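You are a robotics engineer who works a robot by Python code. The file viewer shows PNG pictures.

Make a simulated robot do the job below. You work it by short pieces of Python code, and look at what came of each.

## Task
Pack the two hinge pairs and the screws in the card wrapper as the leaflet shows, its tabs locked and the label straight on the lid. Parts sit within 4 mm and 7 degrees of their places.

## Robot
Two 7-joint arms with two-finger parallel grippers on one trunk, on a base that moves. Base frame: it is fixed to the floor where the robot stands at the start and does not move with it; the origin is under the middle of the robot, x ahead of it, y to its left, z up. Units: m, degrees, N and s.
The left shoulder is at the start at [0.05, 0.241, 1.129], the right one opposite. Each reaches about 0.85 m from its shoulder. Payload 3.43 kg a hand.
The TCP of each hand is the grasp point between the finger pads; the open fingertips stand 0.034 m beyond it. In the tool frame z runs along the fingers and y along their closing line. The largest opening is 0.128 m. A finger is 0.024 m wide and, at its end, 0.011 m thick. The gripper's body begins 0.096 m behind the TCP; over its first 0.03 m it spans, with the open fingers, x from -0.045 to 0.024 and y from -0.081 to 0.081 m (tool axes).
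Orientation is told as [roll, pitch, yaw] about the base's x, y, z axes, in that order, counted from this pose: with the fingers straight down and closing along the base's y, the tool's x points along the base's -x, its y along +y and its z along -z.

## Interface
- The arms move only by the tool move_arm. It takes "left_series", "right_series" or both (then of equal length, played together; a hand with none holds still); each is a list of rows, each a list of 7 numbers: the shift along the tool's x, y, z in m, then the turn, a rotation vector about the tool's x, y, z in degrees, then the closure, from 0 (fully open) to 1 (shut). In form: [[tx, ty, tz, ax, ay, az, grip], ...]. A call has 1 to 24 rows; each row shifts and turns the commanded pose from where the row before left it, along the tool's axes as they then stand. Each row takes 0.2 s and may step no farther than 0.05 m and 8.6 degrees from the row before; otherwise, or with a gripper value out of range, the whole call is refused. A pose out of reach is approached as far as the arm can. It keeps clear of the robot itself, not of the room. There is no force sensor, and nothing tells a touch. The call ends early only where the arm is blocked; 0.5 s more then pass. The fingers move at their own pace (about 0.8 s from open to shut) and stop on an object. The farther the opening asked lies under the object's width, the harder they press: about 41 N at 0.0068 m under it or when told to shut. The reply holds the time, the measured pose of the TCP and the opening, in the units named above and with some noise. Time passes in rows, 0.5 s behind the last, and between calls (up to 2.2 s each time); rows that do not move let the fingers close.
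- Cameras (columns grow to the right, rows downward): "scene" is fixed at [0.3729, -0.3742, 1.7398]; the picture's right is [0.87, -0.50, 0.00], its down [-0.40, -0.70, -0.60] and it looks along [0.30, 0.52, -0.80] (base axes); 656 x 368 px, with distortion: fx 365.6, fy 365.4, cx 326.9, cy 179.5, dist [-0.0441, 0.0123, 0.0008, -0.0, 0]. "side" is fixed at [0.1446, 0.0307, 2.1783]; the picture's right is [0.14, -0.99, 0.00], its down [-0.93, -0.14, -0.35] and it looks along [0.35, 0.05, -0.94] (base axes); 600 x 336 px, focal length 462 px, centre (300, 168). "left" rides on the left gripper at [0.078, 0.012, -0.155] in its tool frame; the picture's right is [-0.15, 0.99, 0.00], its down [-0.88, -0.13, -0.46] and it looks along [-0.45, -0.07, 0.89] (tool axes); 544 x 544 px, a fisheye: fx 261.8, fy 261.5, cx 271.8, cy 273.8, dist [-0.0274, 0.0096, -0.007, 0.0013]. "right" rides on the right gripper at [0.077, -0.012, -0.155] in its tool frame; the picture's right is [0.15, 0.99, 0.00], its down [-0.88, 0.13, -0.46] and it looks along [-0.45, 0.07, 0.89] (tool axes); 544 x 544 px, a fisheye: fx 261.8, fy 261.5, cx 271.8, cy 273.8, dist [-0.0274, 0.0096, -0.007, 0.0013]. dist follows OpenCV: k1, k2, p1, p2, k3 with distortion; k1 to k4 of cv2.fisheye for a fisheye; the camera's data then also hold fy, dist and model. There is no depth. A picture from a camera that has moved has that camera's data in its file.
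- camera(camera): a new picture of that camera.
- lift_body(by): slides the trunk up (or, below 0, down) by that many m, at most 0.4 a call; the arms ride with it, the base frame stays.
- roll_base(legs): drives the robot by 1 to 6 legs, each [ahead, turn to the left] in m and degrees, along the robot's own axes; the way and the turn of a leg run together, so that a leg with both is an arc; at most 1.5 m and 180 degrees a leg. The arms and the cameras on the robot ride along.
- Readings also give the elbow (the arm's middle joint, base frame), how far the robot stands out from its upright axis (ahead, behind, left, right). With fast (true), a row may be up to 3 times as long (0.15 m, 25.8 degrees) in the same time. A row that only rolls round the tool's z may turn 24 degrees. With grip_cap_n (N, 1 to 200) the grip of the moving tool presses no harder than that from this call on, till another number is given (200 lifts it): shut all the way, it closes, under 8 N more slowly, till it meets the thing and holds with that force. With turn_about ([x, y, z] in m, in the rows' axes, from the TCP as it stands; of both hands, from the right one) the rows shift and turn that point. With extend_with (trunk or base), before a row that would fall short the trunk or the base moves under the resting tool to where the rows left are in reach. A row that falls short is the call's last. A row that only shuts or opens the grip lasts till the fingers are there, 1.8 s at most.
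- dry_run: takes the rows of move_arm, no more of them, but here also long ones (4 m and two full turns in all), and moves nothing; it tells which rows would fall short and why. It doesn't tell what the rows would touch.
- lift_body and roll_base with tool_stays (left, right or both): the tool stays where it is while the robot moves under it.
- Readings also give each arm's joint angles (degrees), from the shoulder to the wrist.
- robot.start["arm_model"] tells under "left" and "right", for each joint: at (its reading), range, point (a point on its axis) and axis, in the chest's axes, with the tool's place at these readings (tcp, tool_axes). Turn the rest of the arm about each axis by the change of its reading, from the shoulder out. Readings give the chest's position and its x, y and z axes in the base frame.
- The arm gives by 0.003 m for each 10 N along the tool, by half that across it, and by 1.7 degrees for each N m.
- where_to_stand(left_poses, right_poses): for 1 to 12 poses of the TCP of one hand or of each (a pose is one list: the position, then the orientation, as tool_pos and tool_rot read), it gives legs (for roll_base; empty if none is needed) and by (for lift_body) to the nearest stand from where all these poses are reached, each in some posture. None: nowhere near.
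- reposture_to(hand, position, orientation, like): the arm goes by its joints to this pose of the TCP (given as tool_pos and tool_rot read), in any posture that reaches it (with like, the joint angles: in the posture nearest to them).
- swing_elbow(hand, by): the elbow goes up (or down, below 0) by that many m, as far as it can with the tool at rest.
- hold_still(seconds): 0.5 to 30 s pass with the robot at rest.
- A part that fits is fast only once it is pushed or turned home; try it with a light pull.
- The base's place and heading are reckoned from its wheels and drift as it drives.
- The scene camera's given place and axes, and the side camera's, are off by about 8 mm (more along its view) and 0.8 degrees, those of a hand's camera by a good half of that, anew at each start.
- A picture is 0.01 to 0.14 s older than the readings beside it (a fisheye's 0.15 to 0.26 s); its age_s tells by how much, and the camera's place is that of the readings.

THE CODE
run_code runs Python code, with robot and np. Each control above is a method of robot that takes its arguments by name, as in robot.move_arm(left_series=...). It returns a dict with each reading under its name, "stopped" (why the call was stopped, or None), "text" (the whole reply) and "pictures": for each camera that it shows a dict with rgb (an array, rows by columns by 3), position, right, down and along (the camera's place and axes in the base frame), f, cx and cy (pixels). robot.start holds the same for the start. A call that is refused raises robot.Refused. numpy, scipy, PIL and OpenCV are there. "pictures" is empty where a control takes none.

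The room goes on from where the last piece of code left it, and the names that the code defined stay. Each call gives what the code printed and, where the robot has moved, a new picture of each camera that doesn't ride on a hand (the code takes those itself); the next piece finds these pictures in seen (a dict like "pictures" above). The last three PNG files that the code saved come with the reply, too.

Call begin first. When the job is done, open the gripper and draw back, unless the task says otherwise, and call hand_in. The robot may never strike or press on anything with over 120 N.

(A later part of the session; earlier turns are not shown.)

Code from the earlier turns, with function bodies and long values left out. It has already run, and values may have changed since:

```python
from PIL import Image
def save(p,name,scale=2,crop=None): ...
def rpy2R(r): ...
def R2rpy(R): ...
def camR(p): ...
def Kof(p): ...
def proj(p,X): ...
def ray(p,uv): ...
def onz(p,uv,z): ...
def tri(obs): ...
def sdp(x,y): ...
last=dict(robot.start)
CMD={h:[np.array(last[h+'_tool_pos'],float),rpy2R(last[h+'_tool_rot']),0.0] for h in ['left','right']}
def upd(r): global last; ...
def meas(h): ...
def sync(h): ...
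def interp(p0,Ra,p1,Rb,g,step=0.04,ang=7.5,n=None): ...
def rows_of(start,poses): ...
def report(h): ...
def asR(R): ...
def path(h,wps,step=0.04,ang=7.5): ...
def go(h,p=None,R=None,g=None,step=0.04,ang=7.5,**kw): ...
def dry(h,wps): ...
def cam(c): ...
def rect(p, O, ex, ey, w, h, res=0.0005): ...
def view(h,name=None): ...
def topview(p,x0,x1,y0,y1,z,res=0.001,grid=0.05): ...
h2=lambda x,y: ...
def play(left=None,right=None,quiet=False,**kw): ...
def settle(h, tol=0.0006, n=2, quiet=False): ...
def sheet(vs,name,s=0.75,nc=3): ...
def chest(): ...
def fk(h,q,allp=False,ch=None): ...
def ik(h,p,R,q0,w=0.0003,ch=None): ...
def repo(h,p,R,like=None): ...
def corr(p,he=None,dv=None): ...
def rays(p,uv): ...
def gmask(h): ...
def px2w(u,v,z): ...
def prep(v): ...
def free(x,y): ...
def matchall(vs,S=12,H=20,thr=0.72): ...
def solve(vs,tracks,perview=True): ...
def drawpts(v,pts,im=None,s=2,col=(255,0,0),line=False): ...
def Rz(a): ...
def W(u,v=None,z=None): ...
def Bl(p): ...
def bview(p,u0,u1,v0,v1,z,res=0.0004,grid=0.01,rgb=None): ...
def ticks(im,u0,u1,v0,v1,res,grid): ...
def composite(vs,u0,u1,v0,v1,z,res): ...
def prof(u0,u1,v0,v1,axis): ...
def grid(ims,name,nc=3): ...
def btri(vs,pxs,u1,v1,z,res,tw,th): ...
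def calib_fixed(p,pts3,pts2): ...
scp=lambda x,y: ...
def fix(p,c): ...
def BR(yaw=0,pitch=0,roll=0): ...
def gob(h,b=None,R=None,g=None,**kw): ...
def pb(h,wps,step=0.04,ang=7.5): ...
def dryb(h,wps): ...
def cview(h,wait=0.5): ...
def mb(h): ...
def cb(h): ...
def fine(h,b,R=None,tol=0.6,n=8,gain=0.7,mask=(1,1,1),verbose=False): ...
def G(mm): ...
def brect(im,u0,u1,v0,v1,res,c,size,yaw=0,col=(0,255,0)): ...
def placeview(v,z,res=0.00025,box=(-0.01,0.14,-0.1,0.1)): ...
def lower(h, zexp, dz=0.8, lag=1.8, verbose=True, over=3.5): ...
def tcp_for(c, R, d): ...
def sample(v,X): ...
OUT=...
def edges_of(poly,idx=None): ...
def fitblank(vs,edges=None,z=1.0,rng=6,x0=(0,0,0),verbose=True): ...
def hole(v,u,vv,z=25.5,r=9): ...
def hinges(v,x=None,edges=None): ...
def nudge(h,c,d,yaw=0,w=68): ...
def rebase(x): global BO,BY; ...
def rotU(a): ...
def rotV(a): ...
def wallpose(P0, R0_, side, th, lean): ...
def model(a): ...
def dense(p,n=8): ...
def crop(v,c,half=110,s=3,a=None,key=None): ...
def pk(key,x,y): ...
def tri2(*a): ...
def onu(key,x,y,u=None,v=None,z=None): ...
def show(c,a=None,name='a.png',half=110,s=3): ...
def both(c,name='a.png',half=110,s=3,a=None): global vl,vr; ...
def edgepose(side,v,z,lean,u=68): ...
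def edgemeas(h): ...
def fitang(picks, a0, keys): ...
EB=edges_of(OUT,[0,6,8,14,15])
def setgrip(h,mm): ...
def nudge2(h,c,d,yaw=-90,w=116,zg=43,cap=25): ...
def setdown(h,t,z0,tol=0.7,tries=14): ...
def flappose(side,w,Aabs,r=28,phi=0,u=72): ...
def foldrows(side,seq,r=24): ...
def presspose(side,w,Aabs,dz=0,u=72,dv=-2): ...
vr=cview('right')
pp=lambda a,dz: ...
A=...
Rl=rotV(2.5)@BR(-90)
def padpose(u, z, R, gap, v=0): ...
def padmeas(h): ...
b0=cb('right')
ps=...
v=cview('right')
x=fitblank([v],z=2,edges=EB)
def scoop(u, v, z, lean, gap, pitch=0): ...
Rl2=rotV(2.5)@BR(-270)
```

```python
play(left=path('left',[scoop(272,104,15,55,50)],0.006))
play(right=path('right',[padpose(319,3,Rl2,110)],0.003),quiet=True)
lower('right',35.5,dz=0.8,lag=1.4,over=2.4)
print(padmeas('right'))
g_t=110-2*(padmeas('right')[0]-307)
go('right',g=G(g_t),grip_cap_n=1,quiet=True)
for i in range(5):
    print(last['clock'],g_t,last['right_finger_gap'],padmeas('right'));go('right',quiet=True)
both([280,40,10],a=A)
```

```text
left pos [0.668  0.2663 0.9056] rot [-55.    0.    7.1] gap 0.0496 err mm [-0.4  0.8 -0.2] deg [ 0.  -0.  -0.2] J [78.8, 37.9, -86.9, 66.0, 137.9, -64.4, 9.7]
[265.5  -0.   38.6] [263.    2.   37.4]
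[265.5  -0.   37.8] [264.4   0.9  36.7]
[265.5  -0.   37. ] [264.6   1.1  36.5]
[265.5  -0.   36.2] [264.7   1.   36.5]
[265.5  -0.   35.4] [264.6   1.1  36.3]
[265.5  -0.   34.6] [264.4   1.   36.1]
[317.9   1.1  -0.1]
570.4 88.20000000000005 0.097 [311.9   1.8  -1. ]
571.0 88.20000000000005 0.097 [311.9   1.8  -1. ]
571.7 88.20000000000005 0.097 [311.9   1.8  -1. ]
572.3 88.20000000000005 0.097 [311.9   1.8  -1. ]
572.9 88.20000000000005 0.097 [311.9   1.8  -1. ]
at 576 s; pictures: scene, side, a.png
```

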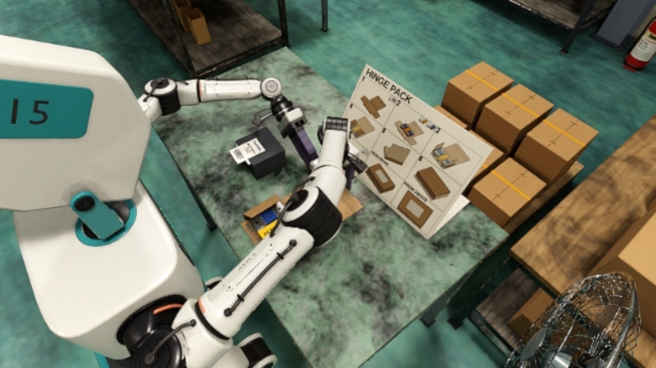

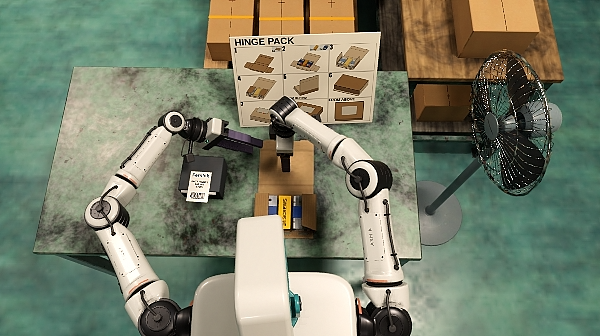

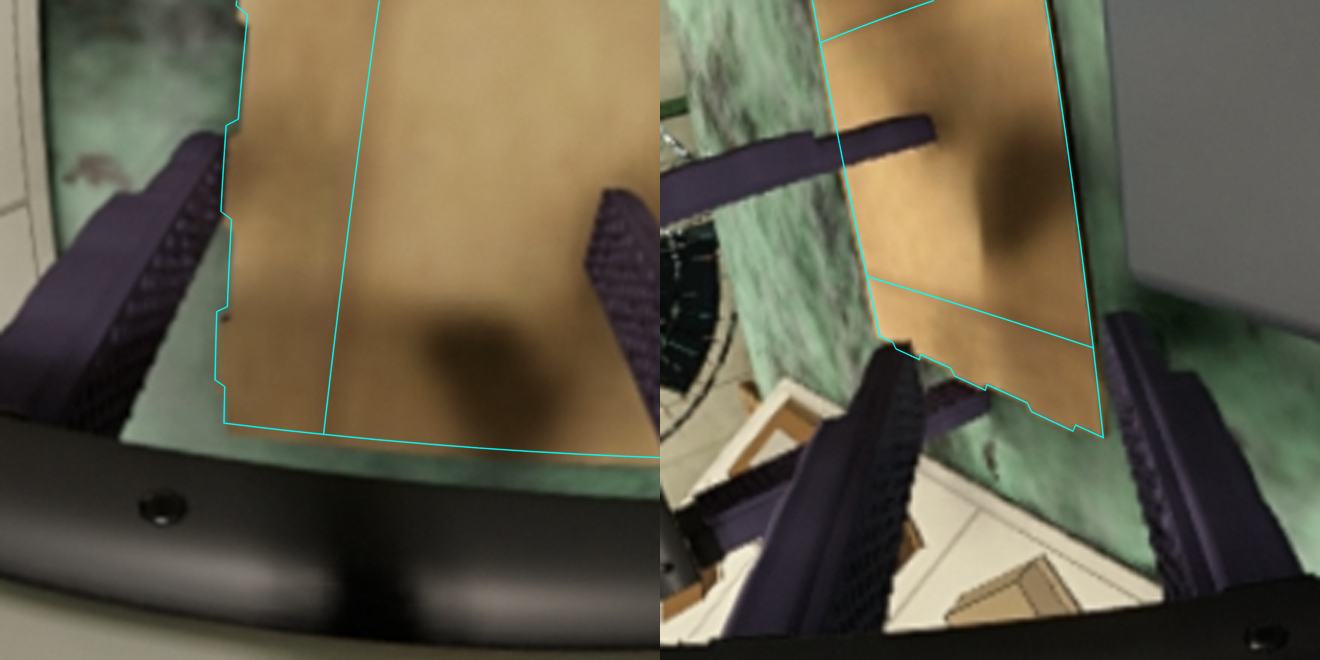

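```python
def trunk(by):
    z0=last['chest position'][2];r=robot.lift_body(by=by);upd(r);upd(robot.hold_still(seconds=0.5))
    print('trunk',r['stopped'],last['chest position'][2]-z0)
    for h in CMD: CMD[h][0]=CMD[h][0]+[0,0,by]
trunk(0.015);print(last['right_finger_gap'],padmeas('right'));report('left');report('right')
both([280,40,10],a=dict(A,b=4))
```

```text
trunk None 0.014000000000000012
0.097 [312.4   0.7  12.7]
left pos [0.6681 0.2665 0.9204] rot [-55.   -0.1   7.1] gap 0.0496 err mm [-0.3  1.  -0.4] deg [ 0.  -0.1 -0.2] J [79.4, 38.0, -87.9, 66.1, 138.7, -64.1, 9.3]
right pos [0.6767 0.1487 0.8996] rot [ 2.5  0.  97.5] gap 0.097 err mm [-0.2  0.5 -0.8] deg [-0.   0.   0.2] J [105.2, -2.2, -125.3, 53.4, -53.1, 74.3, 136.3]
at 583 s; pictures: scene, side, a.png
```

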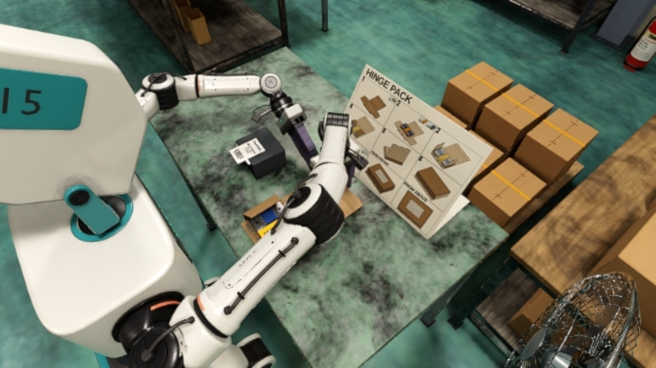

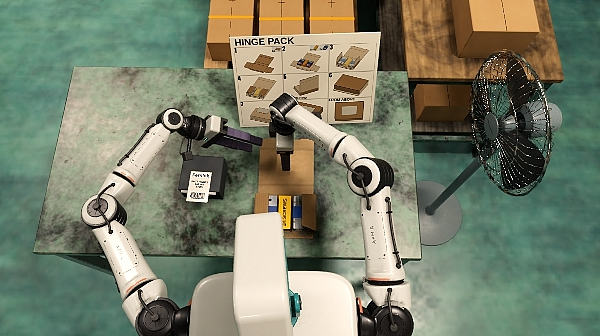

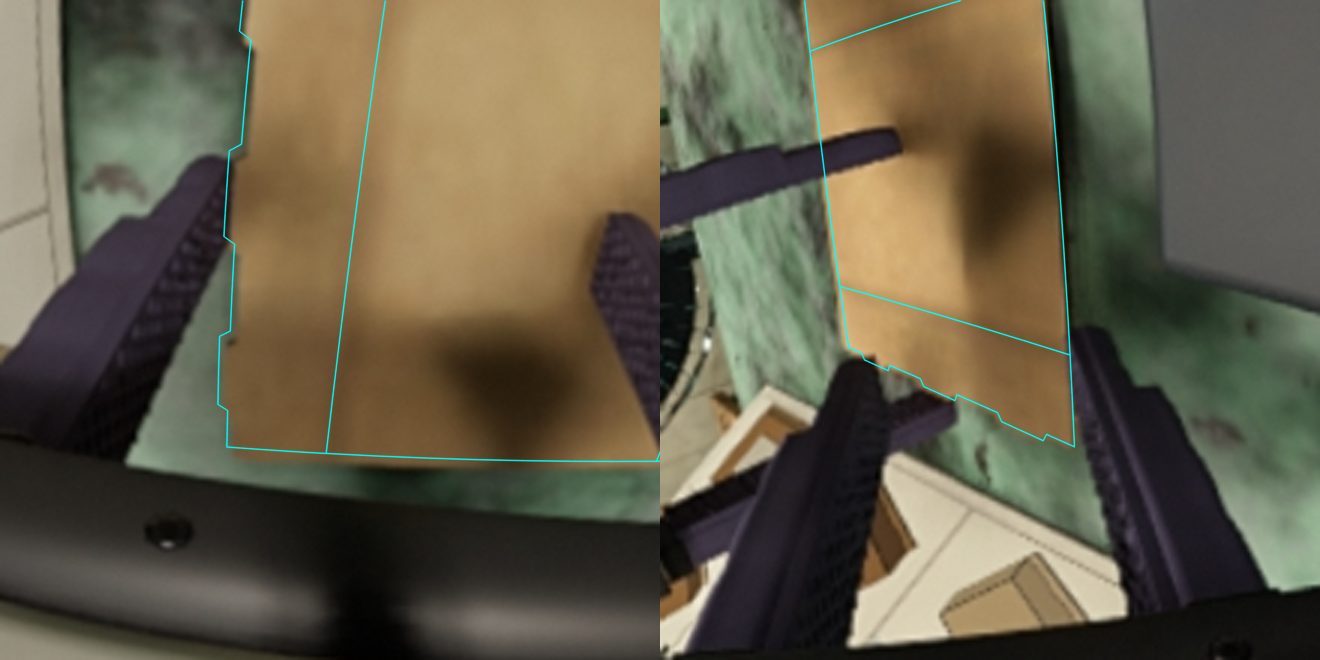

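```python
trunk(0.015);print(last['right_finger_gap'],padmeas('right'))
vl=cview('left',0);i1=crop(vl,[280,40,10],110,3,dict(A,b=8.5))
if last['right_finger_gap']>0.090:
    play(left=path('left',[scoop(276,100,13.5,55,50),scoop(276,72,13.5,55,50)],0.007))
    print(last['right_finger_gap'],padmeas('right'))
vl=cview('left');grid([i1,crop(vl,[280,40,10],110,3,dict(A,b=8.5))],'a.png',2)
```

```text
trunk None 0.017300000000000093
0.089 [307.3   1.8  28.2]
at 587 s; pictures: scene, side, a.png
```

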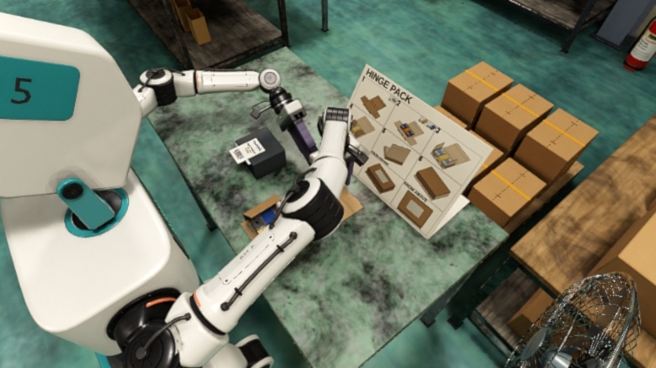

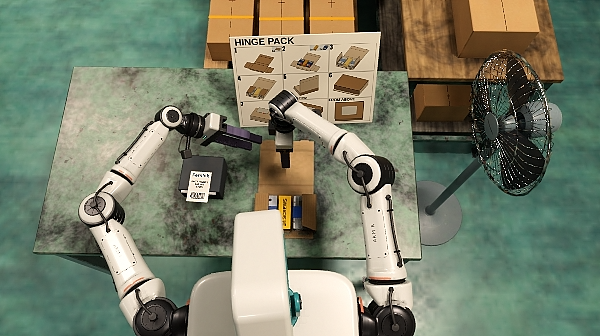

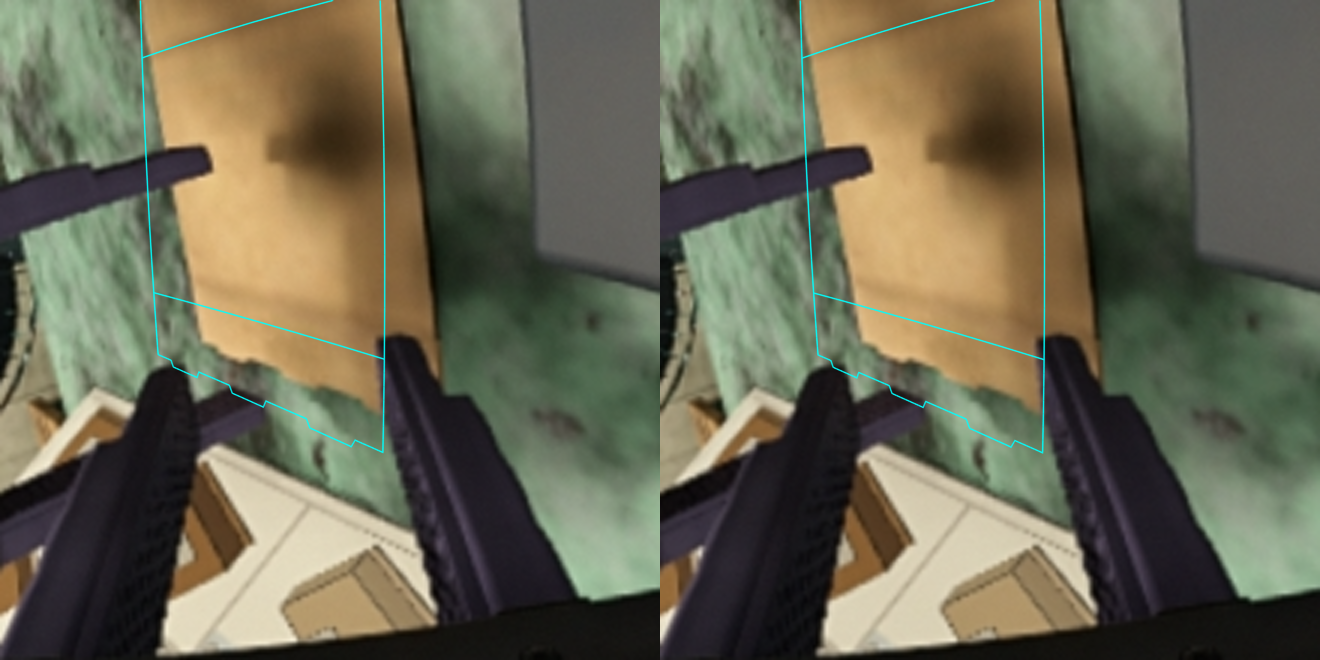

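```python
go('right',g=G(110),grip_cap_n=200,quiet=True)
play(right=path('right',[padpose(319,45,Rl2,110)],0.01),left=path('left',[scoop(294,106,52,62,60)+(G(60),)],0.008))
trunk(-0.03)
play(left=path('left',[scoop(294,96,14,62,60)],0.004))
def tipmeas(h='left'):
    p,R=meas(h);return np.round(Bl(p+R@np.array([0,last[h+'_finger_gap']/2,0.034]))*1000,1)
for z in np.arange(13,3,-1.0):
    play(left=[scoop(294,96,z,62,60)+(G(60),)],quiet=True);print(z,tipmeas())
    if tipmeas()[2]-z>2.0: break
both([280,40,10],a=A)
```

```text
left pos [0.6884 0.2729 0.9456] rot [-61.8   0.    7. ] gap 0.0596 err mm [-1.3  0.2  0.4] deg [ 0.2  0.  -0.3] J [75.6, 33.8, -80.9, 55.0, 141.8, -70.7, 3.5]
right pos [0.6734 0.1491 0.93  ] rot [ 2.5  0.1 97.4] gap 0.1095 err mm [-3.5  0.9 -2.2] deg [-0.1 -0.   0.1] J [107.1, -2.1, -124.8, 53.5, -52.1, 76.1, 136.3]
trunk None -0.025299999999999878
left pos [0.6889 0.2646 0.9064] rot [-61.8   0.    7. ] gap 0.0596 err mm [-2.   1.8 -0.8] deg [ 0.2  0.  -0.3] J [73.8, 32.5, -79.7, 54.3, 140.4, -69.9, 3.2]
13.0 [292.2  96.6  14.9]
12.0 [291.9  96.5  13.3]
11.0 [290.4  96.2  10.4]
10.0 [291.4  96.3   9.9]
9.0 [291.4  96.2   9.8]
8.0 [292.3  97.7   9.4]
7.0 [292.3  97.6   9.4]
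at 595 s; pictures: scene, side, a.png
```

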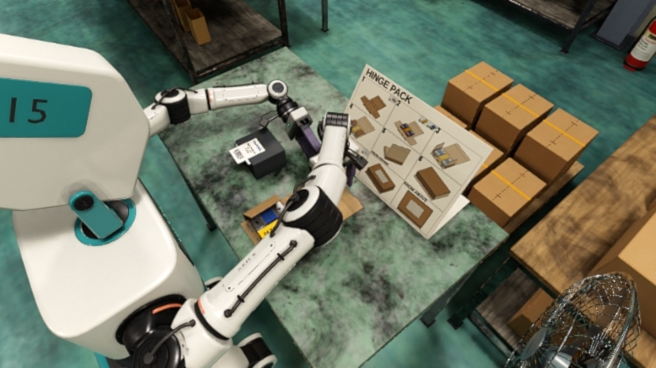

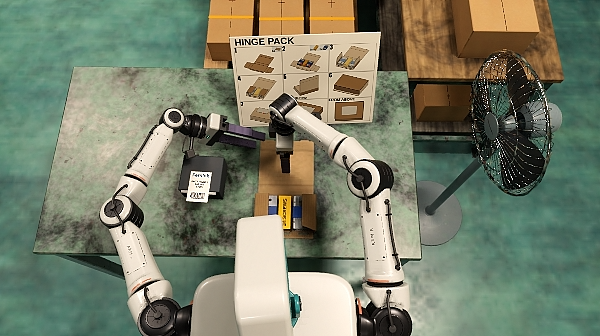

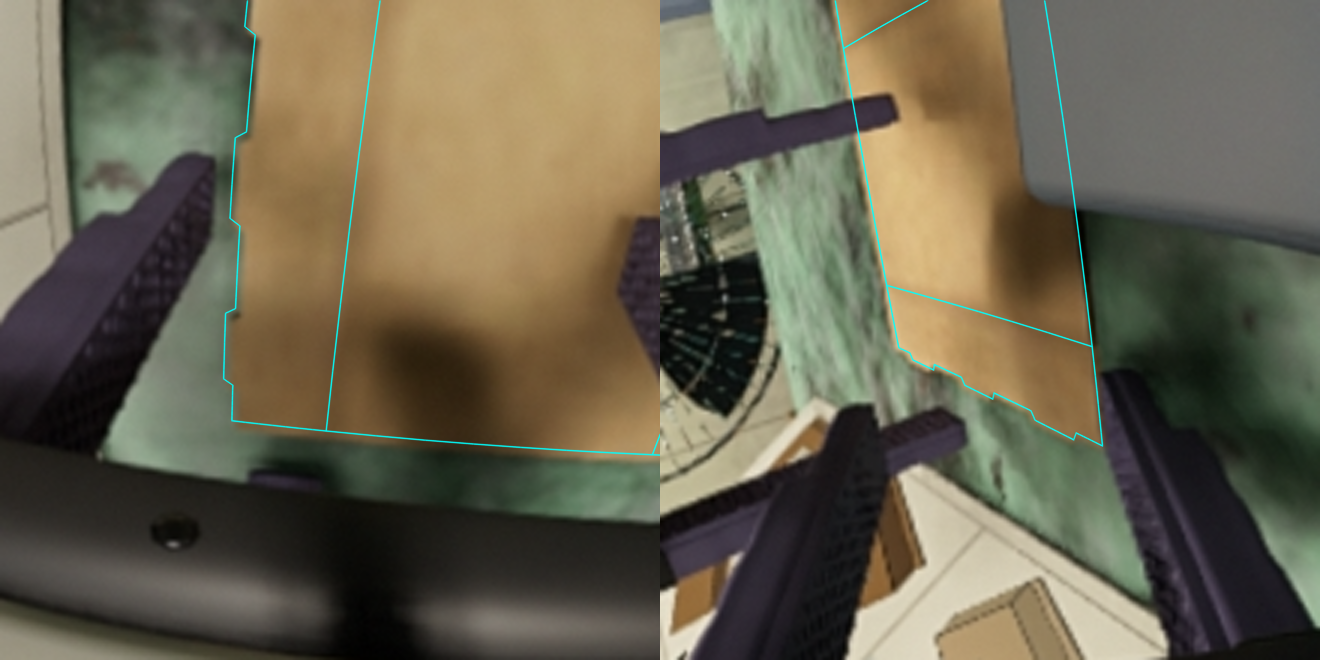

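```python
play(left=[scoop(295,94,11.5,62,60)+(G(60),)]*2,quiet=True)
play(right=path('right',[padpose(319,3,Rl2,110)],0.003),quiet=True)
lower('right',35.5,dz=0.8,lag=1.4,over=2.4,verbose=False)
print(padmeas('right'))
g_t=110-2*(padmeas('right')[0]-305)
go('right',g=G(g_t),grip_cap_n=1.3,quiet=True)
for i in range(2):
    go('right',quiet=True);print(g_t,last['right_finger_gap'],padmeas('right'))
gap0=last['right_finger_gap']
if gap0*1000>g_t+5:
    trunk(0.011);print(last['right_finger_gap'],padmeas('right'))
    trunk(0.007);print(last['right_finger_gap'],padmeas('right'))
    play(left=path('left',[scoop(295,94,10.5,62,60)],0.005),quiet=True);print(tipmeas(),last['right_finger_gap'],padmeas('right'))
    if last['right_finger_gap']*1000>g_t+3 and padmeas('right')[2]>14:
        play(left=path('left',[scoop(295,76,10.5,62,60)],0.005),quiet=True);print(tipmeas(),last['right_finger_gap'],padmeas('right'))
both([280,40,10],a=dict(A,b=5.5))
```

```text
[316.    0.4  -1.2]
88.0 0.0996 [312.5   2.9  -1. ]
88.0 0.0996 [312.5   2.9  -1. ]
trunk None 0.006799999999999917
0.0996 [311.    2.1   5.1]
trunk None 0.008199999999999985
0.0996 [311.6   2.7  12.8]
[292.4  96.    9.8] 0.0996 [311.6   2.8  12.8]
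at 615 s; pictures: scene, side, a.png
```

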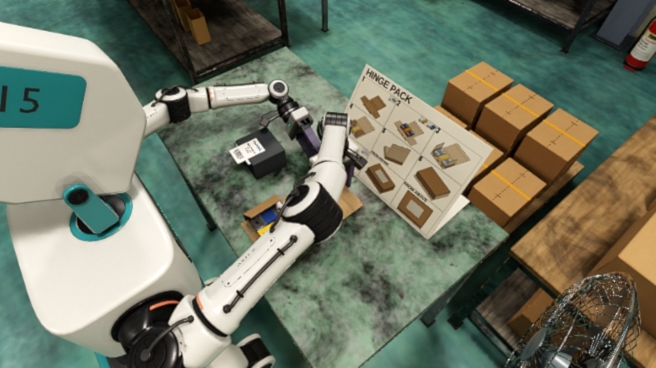

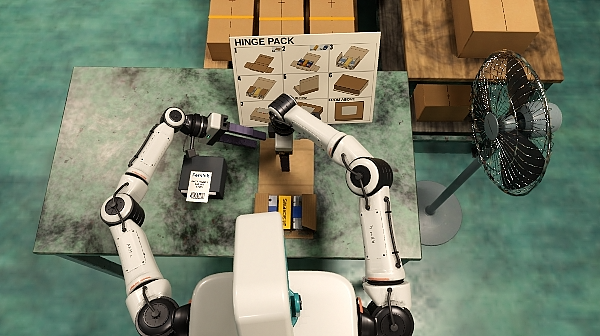

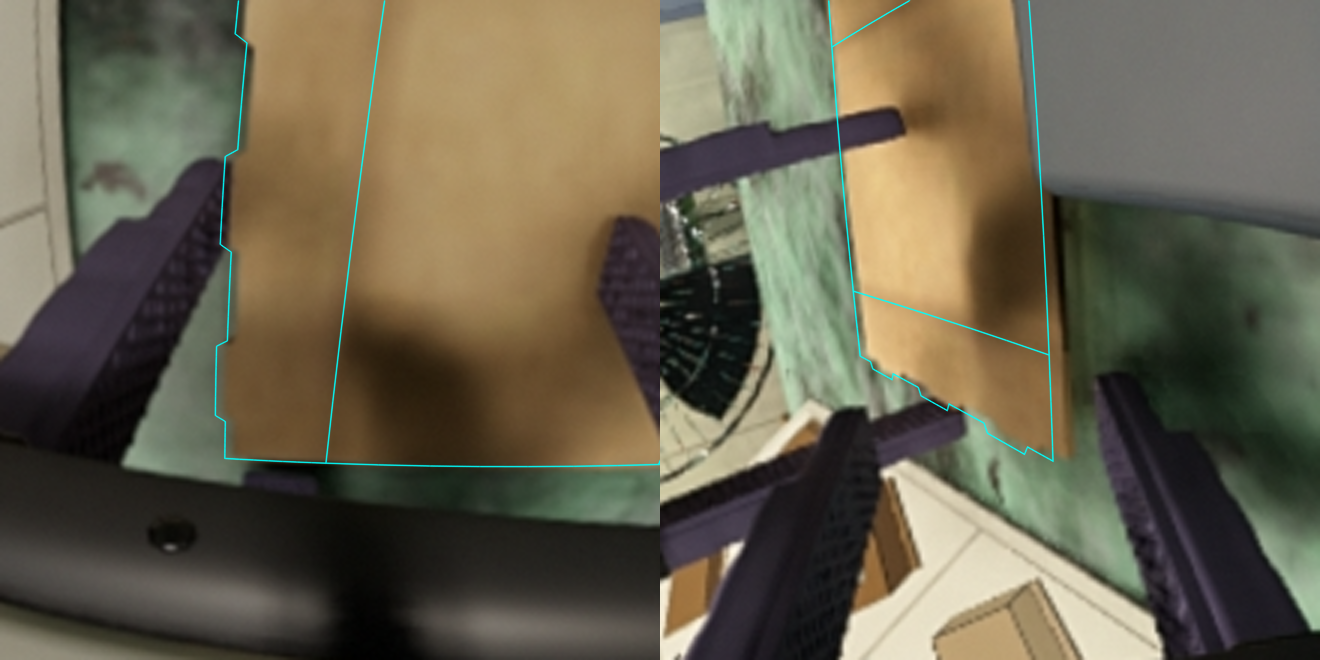

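```python
play(left=path('left',[scoop(303,92,10.3,62,60)],0.005),quiet=True)
trunk(0.004);print(last['right_finger_gap'],padmeas('right'))
play(left=path('left',[scoop(303,92,10.0,62,60)],0.005),quiet=True);print(tipmeas(),last['right_finger_gap'],padmeas('right'))
if last['right_finger_gap']*1000>g_t+3:
    play(left=path('left',[scoop(303,76,10.0,62,60)],0.004),quiet=True);print(tipmeas(),last['right_finger_gap'],padmeas('right'))
both([280,40,10],a=dict(A,b=5.5))
```

```text
trunk None 0.0030000000000001137
0.0996 [311.1   2.9  15.1]
[299.4  91.6   8.5] 0.0996 [311.1   2.9  15.2]
[300.   76.5   8.7] 0.0996 [311.1   2.9  15.2]
at 625 s; pictures: scene, side, a.png
```

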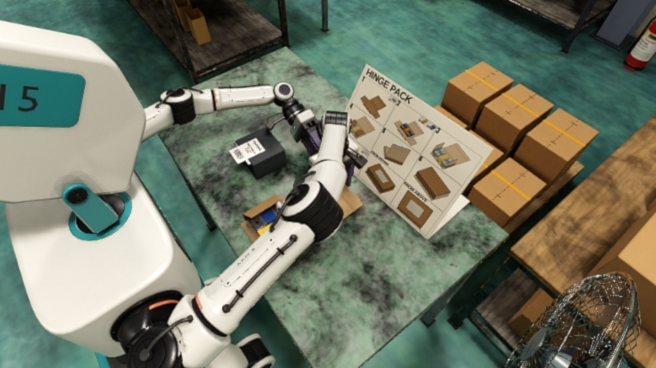

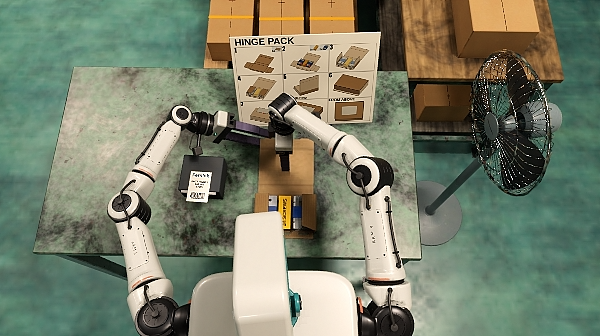

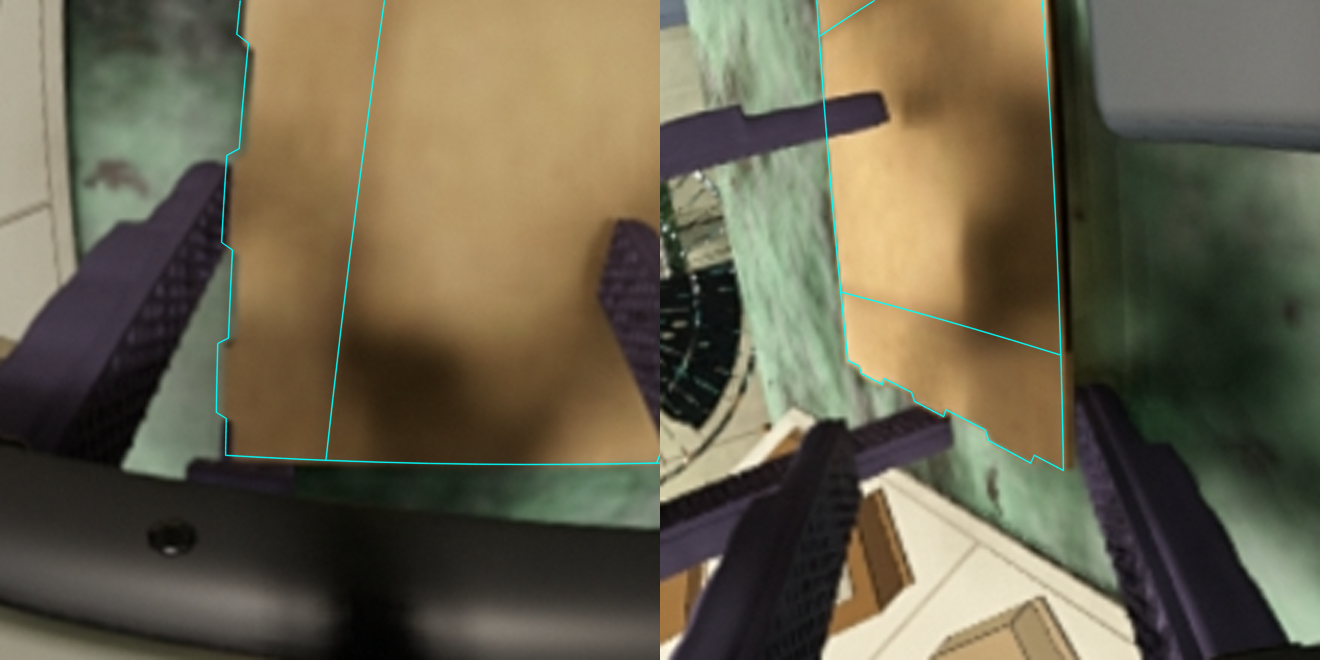

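```python
play(left=path('left',[scoop(302,73.5,10.5,62,60)],0.002),quiet=True);print(tipmeas())
go('right',g=G(112),grip_cap_n=200,quiet=True)
play(right=path('right',[padpose(320,70,Rl2,112),padpose(315,110,Rl2,112,-60),(W(0.24,-0.2,0.15),BR(-270,-20))],0.02))
play(left=path('left',[scoop(301.5,73.5,22,62,60),scoop(299,73.5,36,62,60,4),scoop(294,73.5,52,62,60,8)],0.005),quiet=True);print(tipmeas())
both([240,20,30],a=dict(A,b=11,l=8),half=130,s=2.5 and 3)
```

```text
[298.   74.8   9.5]
right pos [ 0.6743 -0.0501  0.9995] rot [ -0.3 -19.8  97.6] gap 0.1115 err mm [-2.6  3.4 -1.3] deg [-0.2 -0.3  0.2] J [119.5, 43.4, -122.9, 84.1, -50.5, 70.4, 120.2]
[291.2  74.1  49.2]
at 635 s; pictures: scene, side, a.png
```

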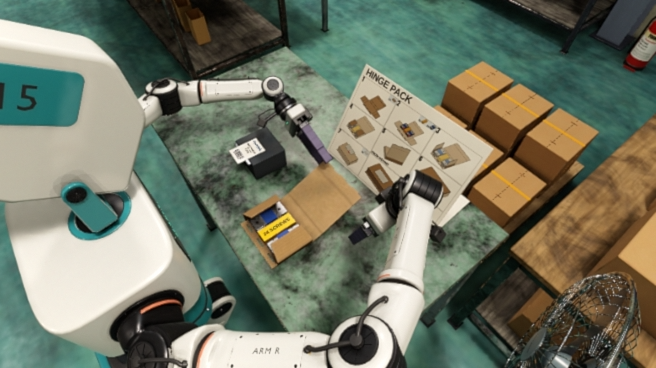

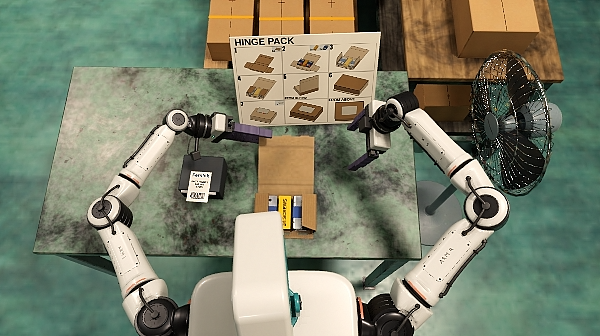

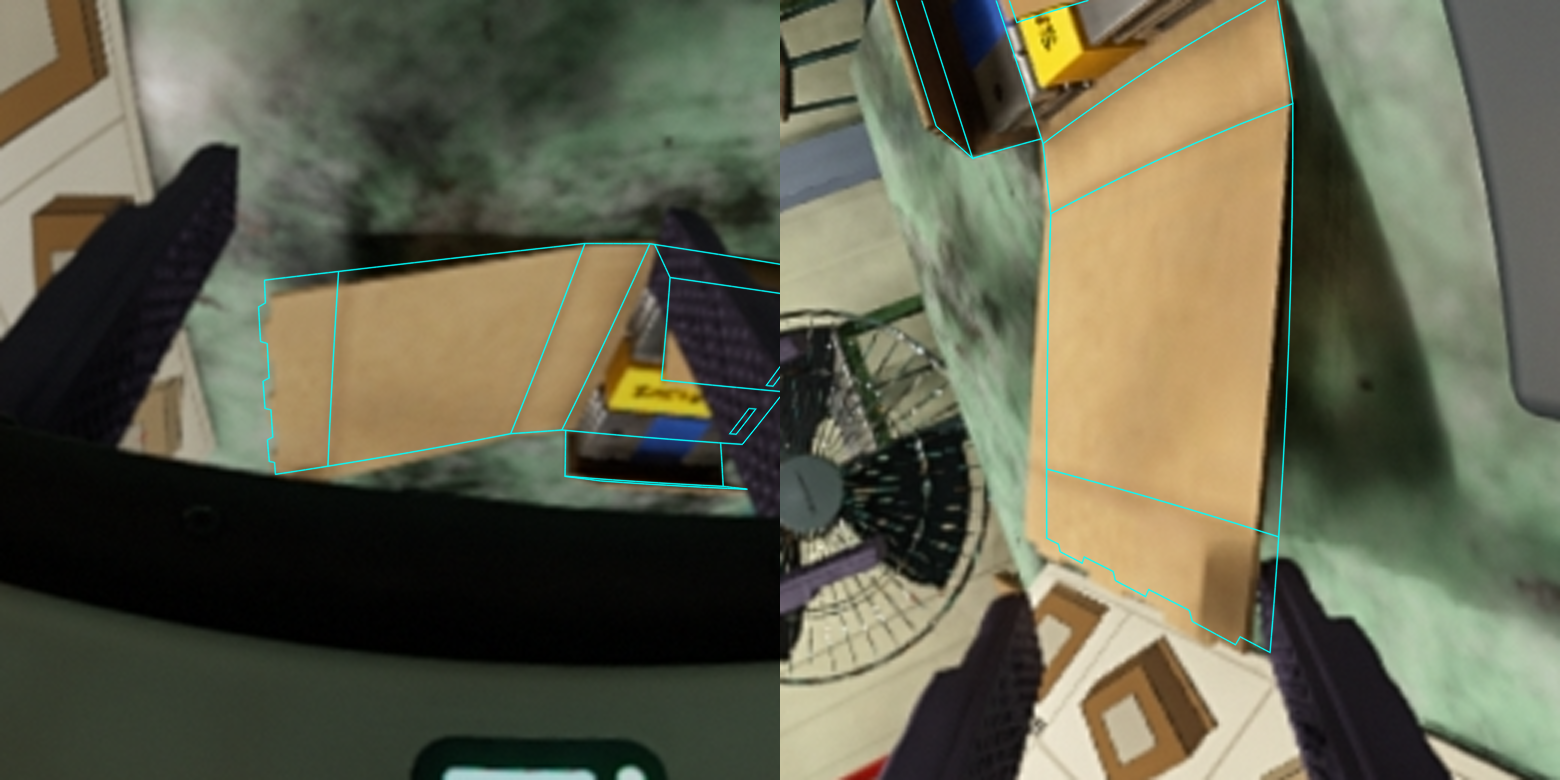

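```python
def leftlift(beta,p):
    th=np.radians(1.8*beta);b_=np.radians(beta);p_=np.radians(p)
    c=np.array([129.5+34*np.cos(b_)+127*np.cos(th),1+34*np.sin(b_)+127*np.sin(th)])+12*np.array([np.cos(p_),np.sin(p_)])-5.8*np.array([-np.sin(p_),np.cos(p_)])
    return scoop(c[0]+1.5,73.0,c[1]+1,62,60,p)+(G(60),)
play(left=[leftlift(b_,b_-4) for b_ in np.arange(13,29,1.5)]);print(tipmeas())
setgrip('right',3)
Rp=BR(-270,-60)
def pushpose(beta,th,r=61,off=0,ov=20):
    b_,t_=np.radians(beta),np.radians(th);n=np.array([np.sin(t_),-np.cos(t_)])
    c=np.array([129.5+34*np.cos(b_)+r*np.cos(t_),1+34*np.sin(b_)+r*np.sin(t_)])+n*(np.hypot(12*n[0],14*n[1])+2.5+off)
    return W(c[0]/1000,-0.0833,c[1]/1000)+Rp[:,2]*(ov/1000/np.sin(np.radians(60))-0.034),Rp
dry('right',[pushpose(28,50,off=10,ov=-40),pushpose(28,50,off=10)]+[pushpose(b_,b_+20) for b_ in(40,60,80,92)])
play(right=path('right',[pushpose(28,50,off=12,ov=-50)],0.015))
both([200,0,60],a=dict(A,b=28,l=22),half=130,s=3)
```

```text
left pos [0.6331 0.2328 1.0042] rot [-61.9 -24.2   7.2] gap 0.06 err mm [-5.2 -0.1 -0.8] deg [ 0.1 -0.2 -0. ] J [75.0, 50.7, -77.3, 94.4, 130.9, -44.8, 4.6]
[250.2  73.6 114.7]
every row is in reach
right pos [ 0.6503 -0.0188  0.9406] rot [  0.4 -59.9  97. ] gap 0.0031 err mm [-1.8  0.3 -2.2] deg [-0.1  0.2  0.1] J [90.2, 57.1, -107.5, 83.3, -22.9, 58.2, 87.8]
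at 642 s; pictures: scene, side, a.png
```

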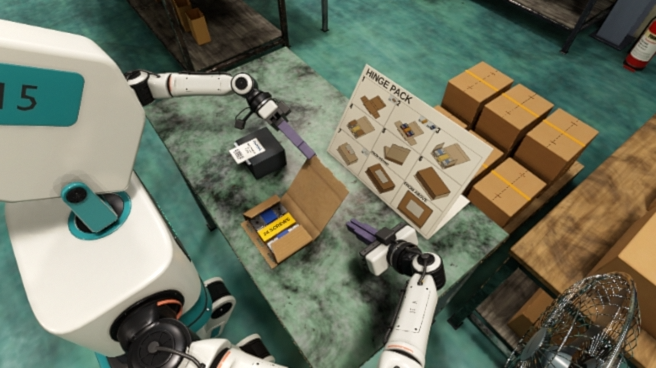

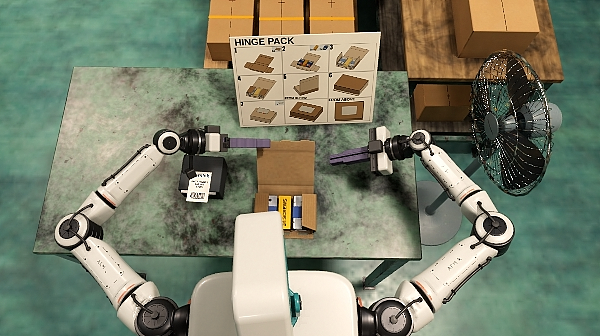

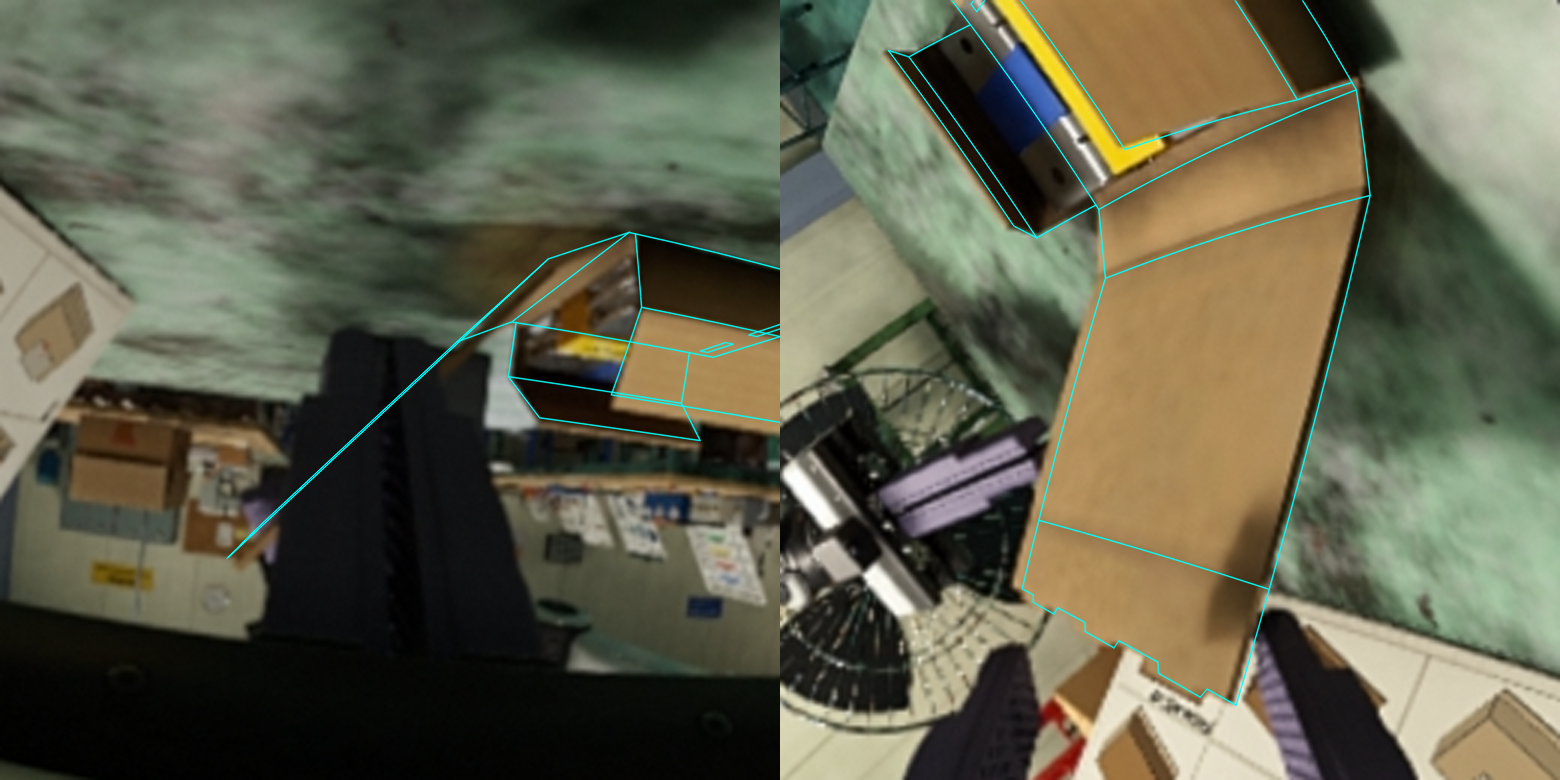

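```python
play(right=path('right',[pushpose(28,50,off=10,ov=20)],0.008),quiet=True)
play(right=path('right',[pushpose(30,50,off=0),pushpose(36,56),pushpose(39,59)],0.003))
both([200,0,60],a=dict(A,b=39,l=20),half=130,s=3,name='b.png')
p,R,g=CMD['left']
play(left=path('left',[(p-R[:,2]*0.06,R),(W(0.2,0.24,0.2),BR(-90,-50))],0.02))
```

```text
right pos [0.6207 0.0488 0.9213] rot [  0.5 -59.9  96.9] gap 0.0031 err mm [-3.2  0.9 -1.9] deg [-0.1  0.2  0. ] J [90.2, 52.5, -111.1, 92.1, -22.8, 44.6, 90.2]
left pos [0.5783 0.3804 1.0505] rot [  0.2 -49.9 -82.9] gap 0.06 err mm [-3.1  2.5 -0.3] deg [ 0.1 -0.1 -0. ] J [79.1, 58.5, -64.6, 82.9, 128.3, -84.9, -65.5]
at 651 s; pictures: scene, side, b.png
```

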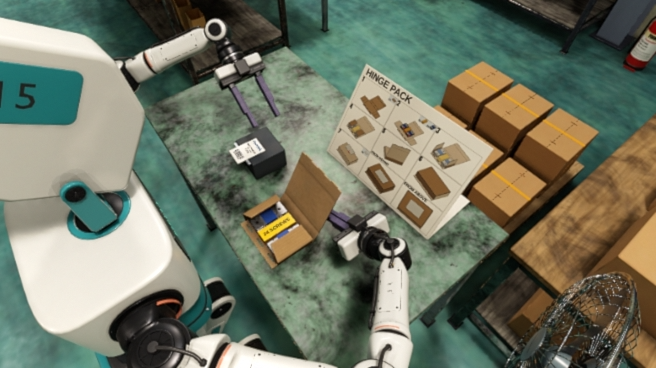

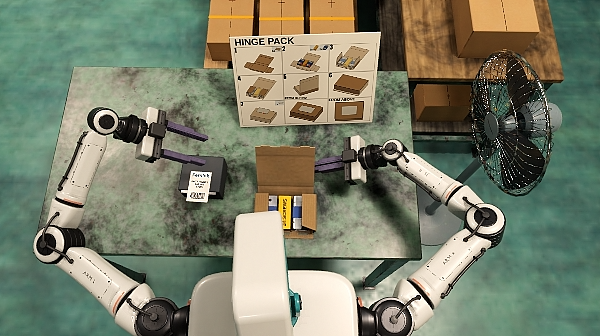

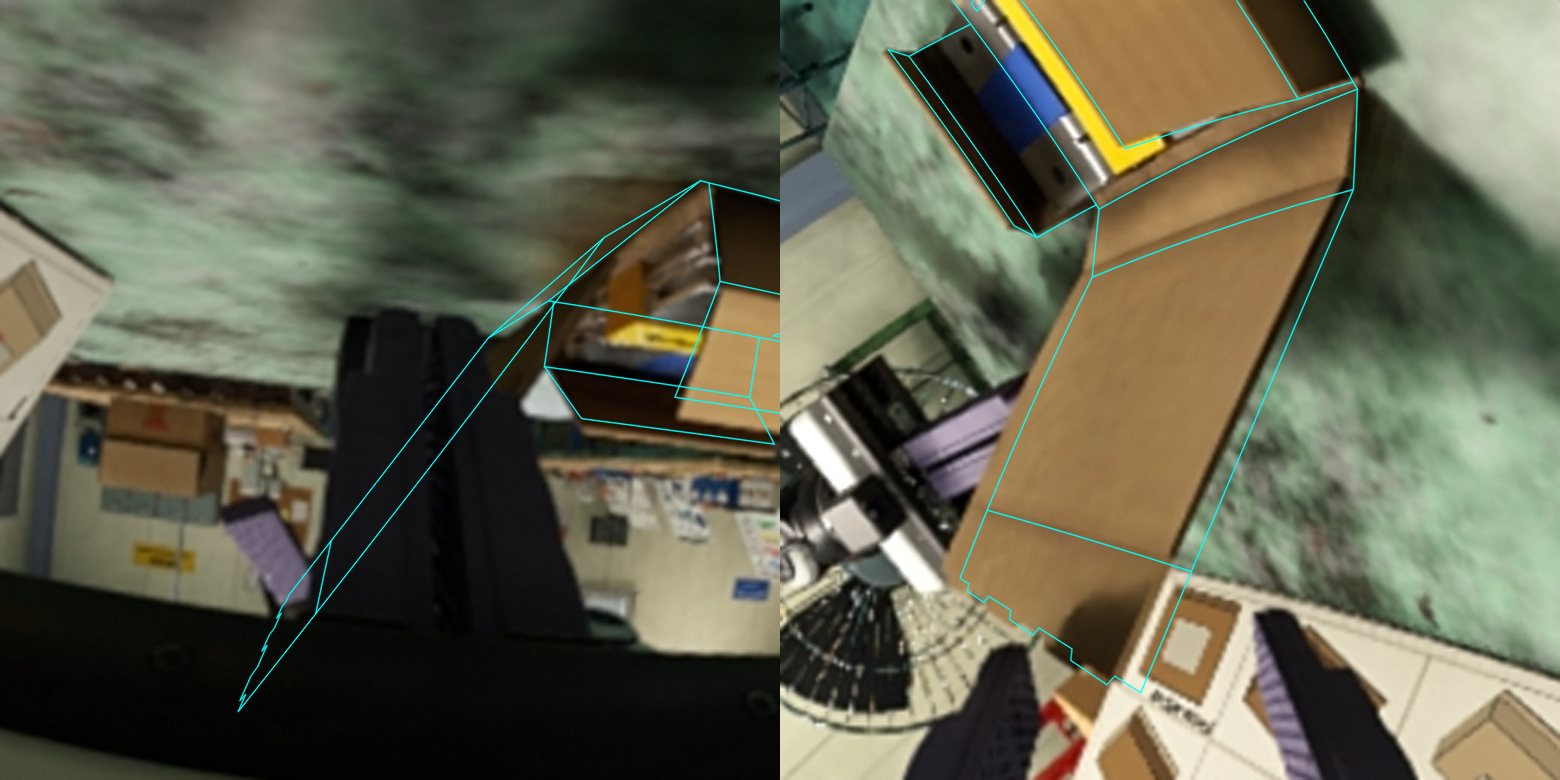

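```python
gob('left',[140,215,140],BR(-90,-55),g=G(128))
play(right=[pushpose(b_,b_+20)+(G(3),) for b_ in np.arange(42,79,3)])
both([140,0,70],a=dict(A,b=81,l=20),half=130,s=3)
```

```text
left pos [0.5204 0.3457 0.9922] rot [  0.1 -54.9 -82.8] gap 0.1278 err mm [-4.7  0.2  1.4] deg [ 0.1 -0.  -0. ] J [65.4, 68.9, -63.7, 100.8, 132.2, -70.4, -69.3]
right pos [0.565  0.0418 0.9502] rot [  0.5 -59.9  96.8] gap 0.0031 err mm [-1.6  1.2 -2.7] deg [-0.1  0.2 -0.1] J [96.9, 61.1, -114.3, 108.2, -27.9, 39.5, 97.8]
at 655 s; pictures: scene, side, a.png
```

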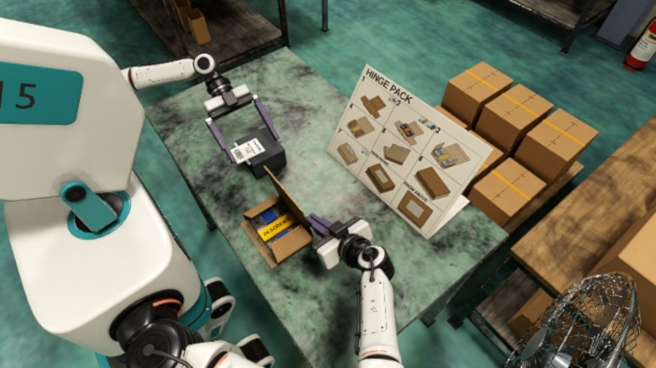

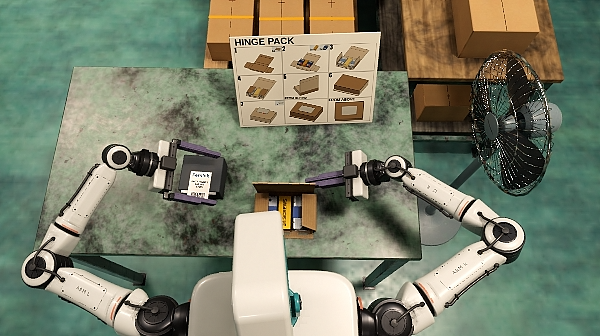

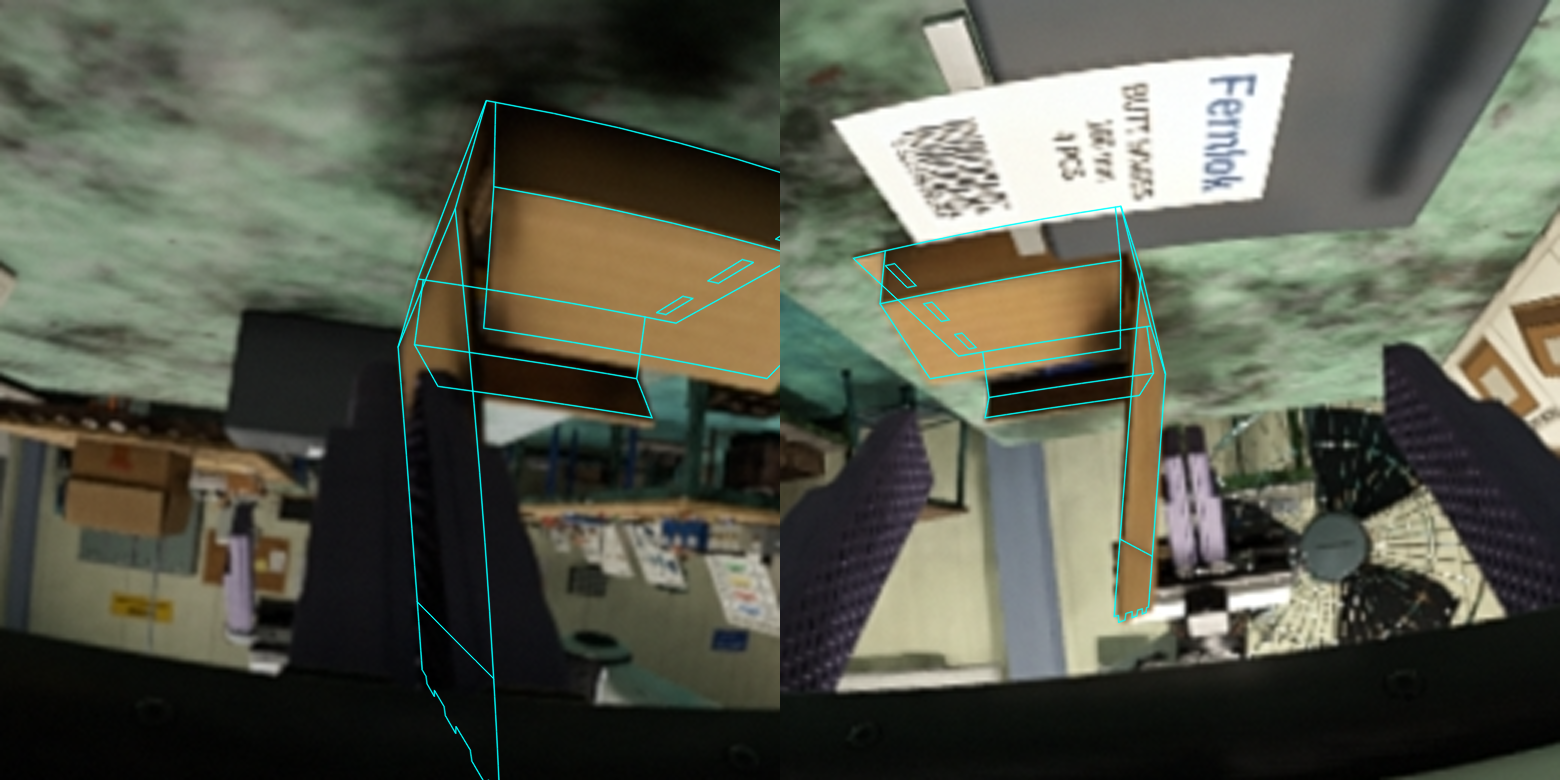

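```python
play(right=[pushpose(b_,b_+20)+(G(3),) for b_ in(81,83,85,87,89,90.5)])
upd(robot.hold_still(seconds=1))
both([140,0,70],a=dict(A,b=93,l=20),half=130,s=3,name='a.png')
play(right=[pushpose(b_,b_+l_)+(G(3),) for b_,l_ in((87,18),(83,15),(78,12),(73,8),(68,5),(63,2),(58,0),(52,0))],quiet=True)
play(right=path('right',[pushpose(52,52,ov=-50)],0.012),quiet=True)
both([160,0,70],a=dict(A,b=65,l=2),half=130,s=3,name='b.png')
```

```text
right pos [0.5449 0.0407 0.9505] rot [  0.1 -59.8  97.1] gap 0.0023 err mm [-1.1  2.8 -3.1] deg [-0.2  0.  -0.1] J [98.0, 63.7, -115.6, 113.1, -30.2, 37.3, 99.6]
at 663 s; pictures: scene, side, a.png, b.png
```

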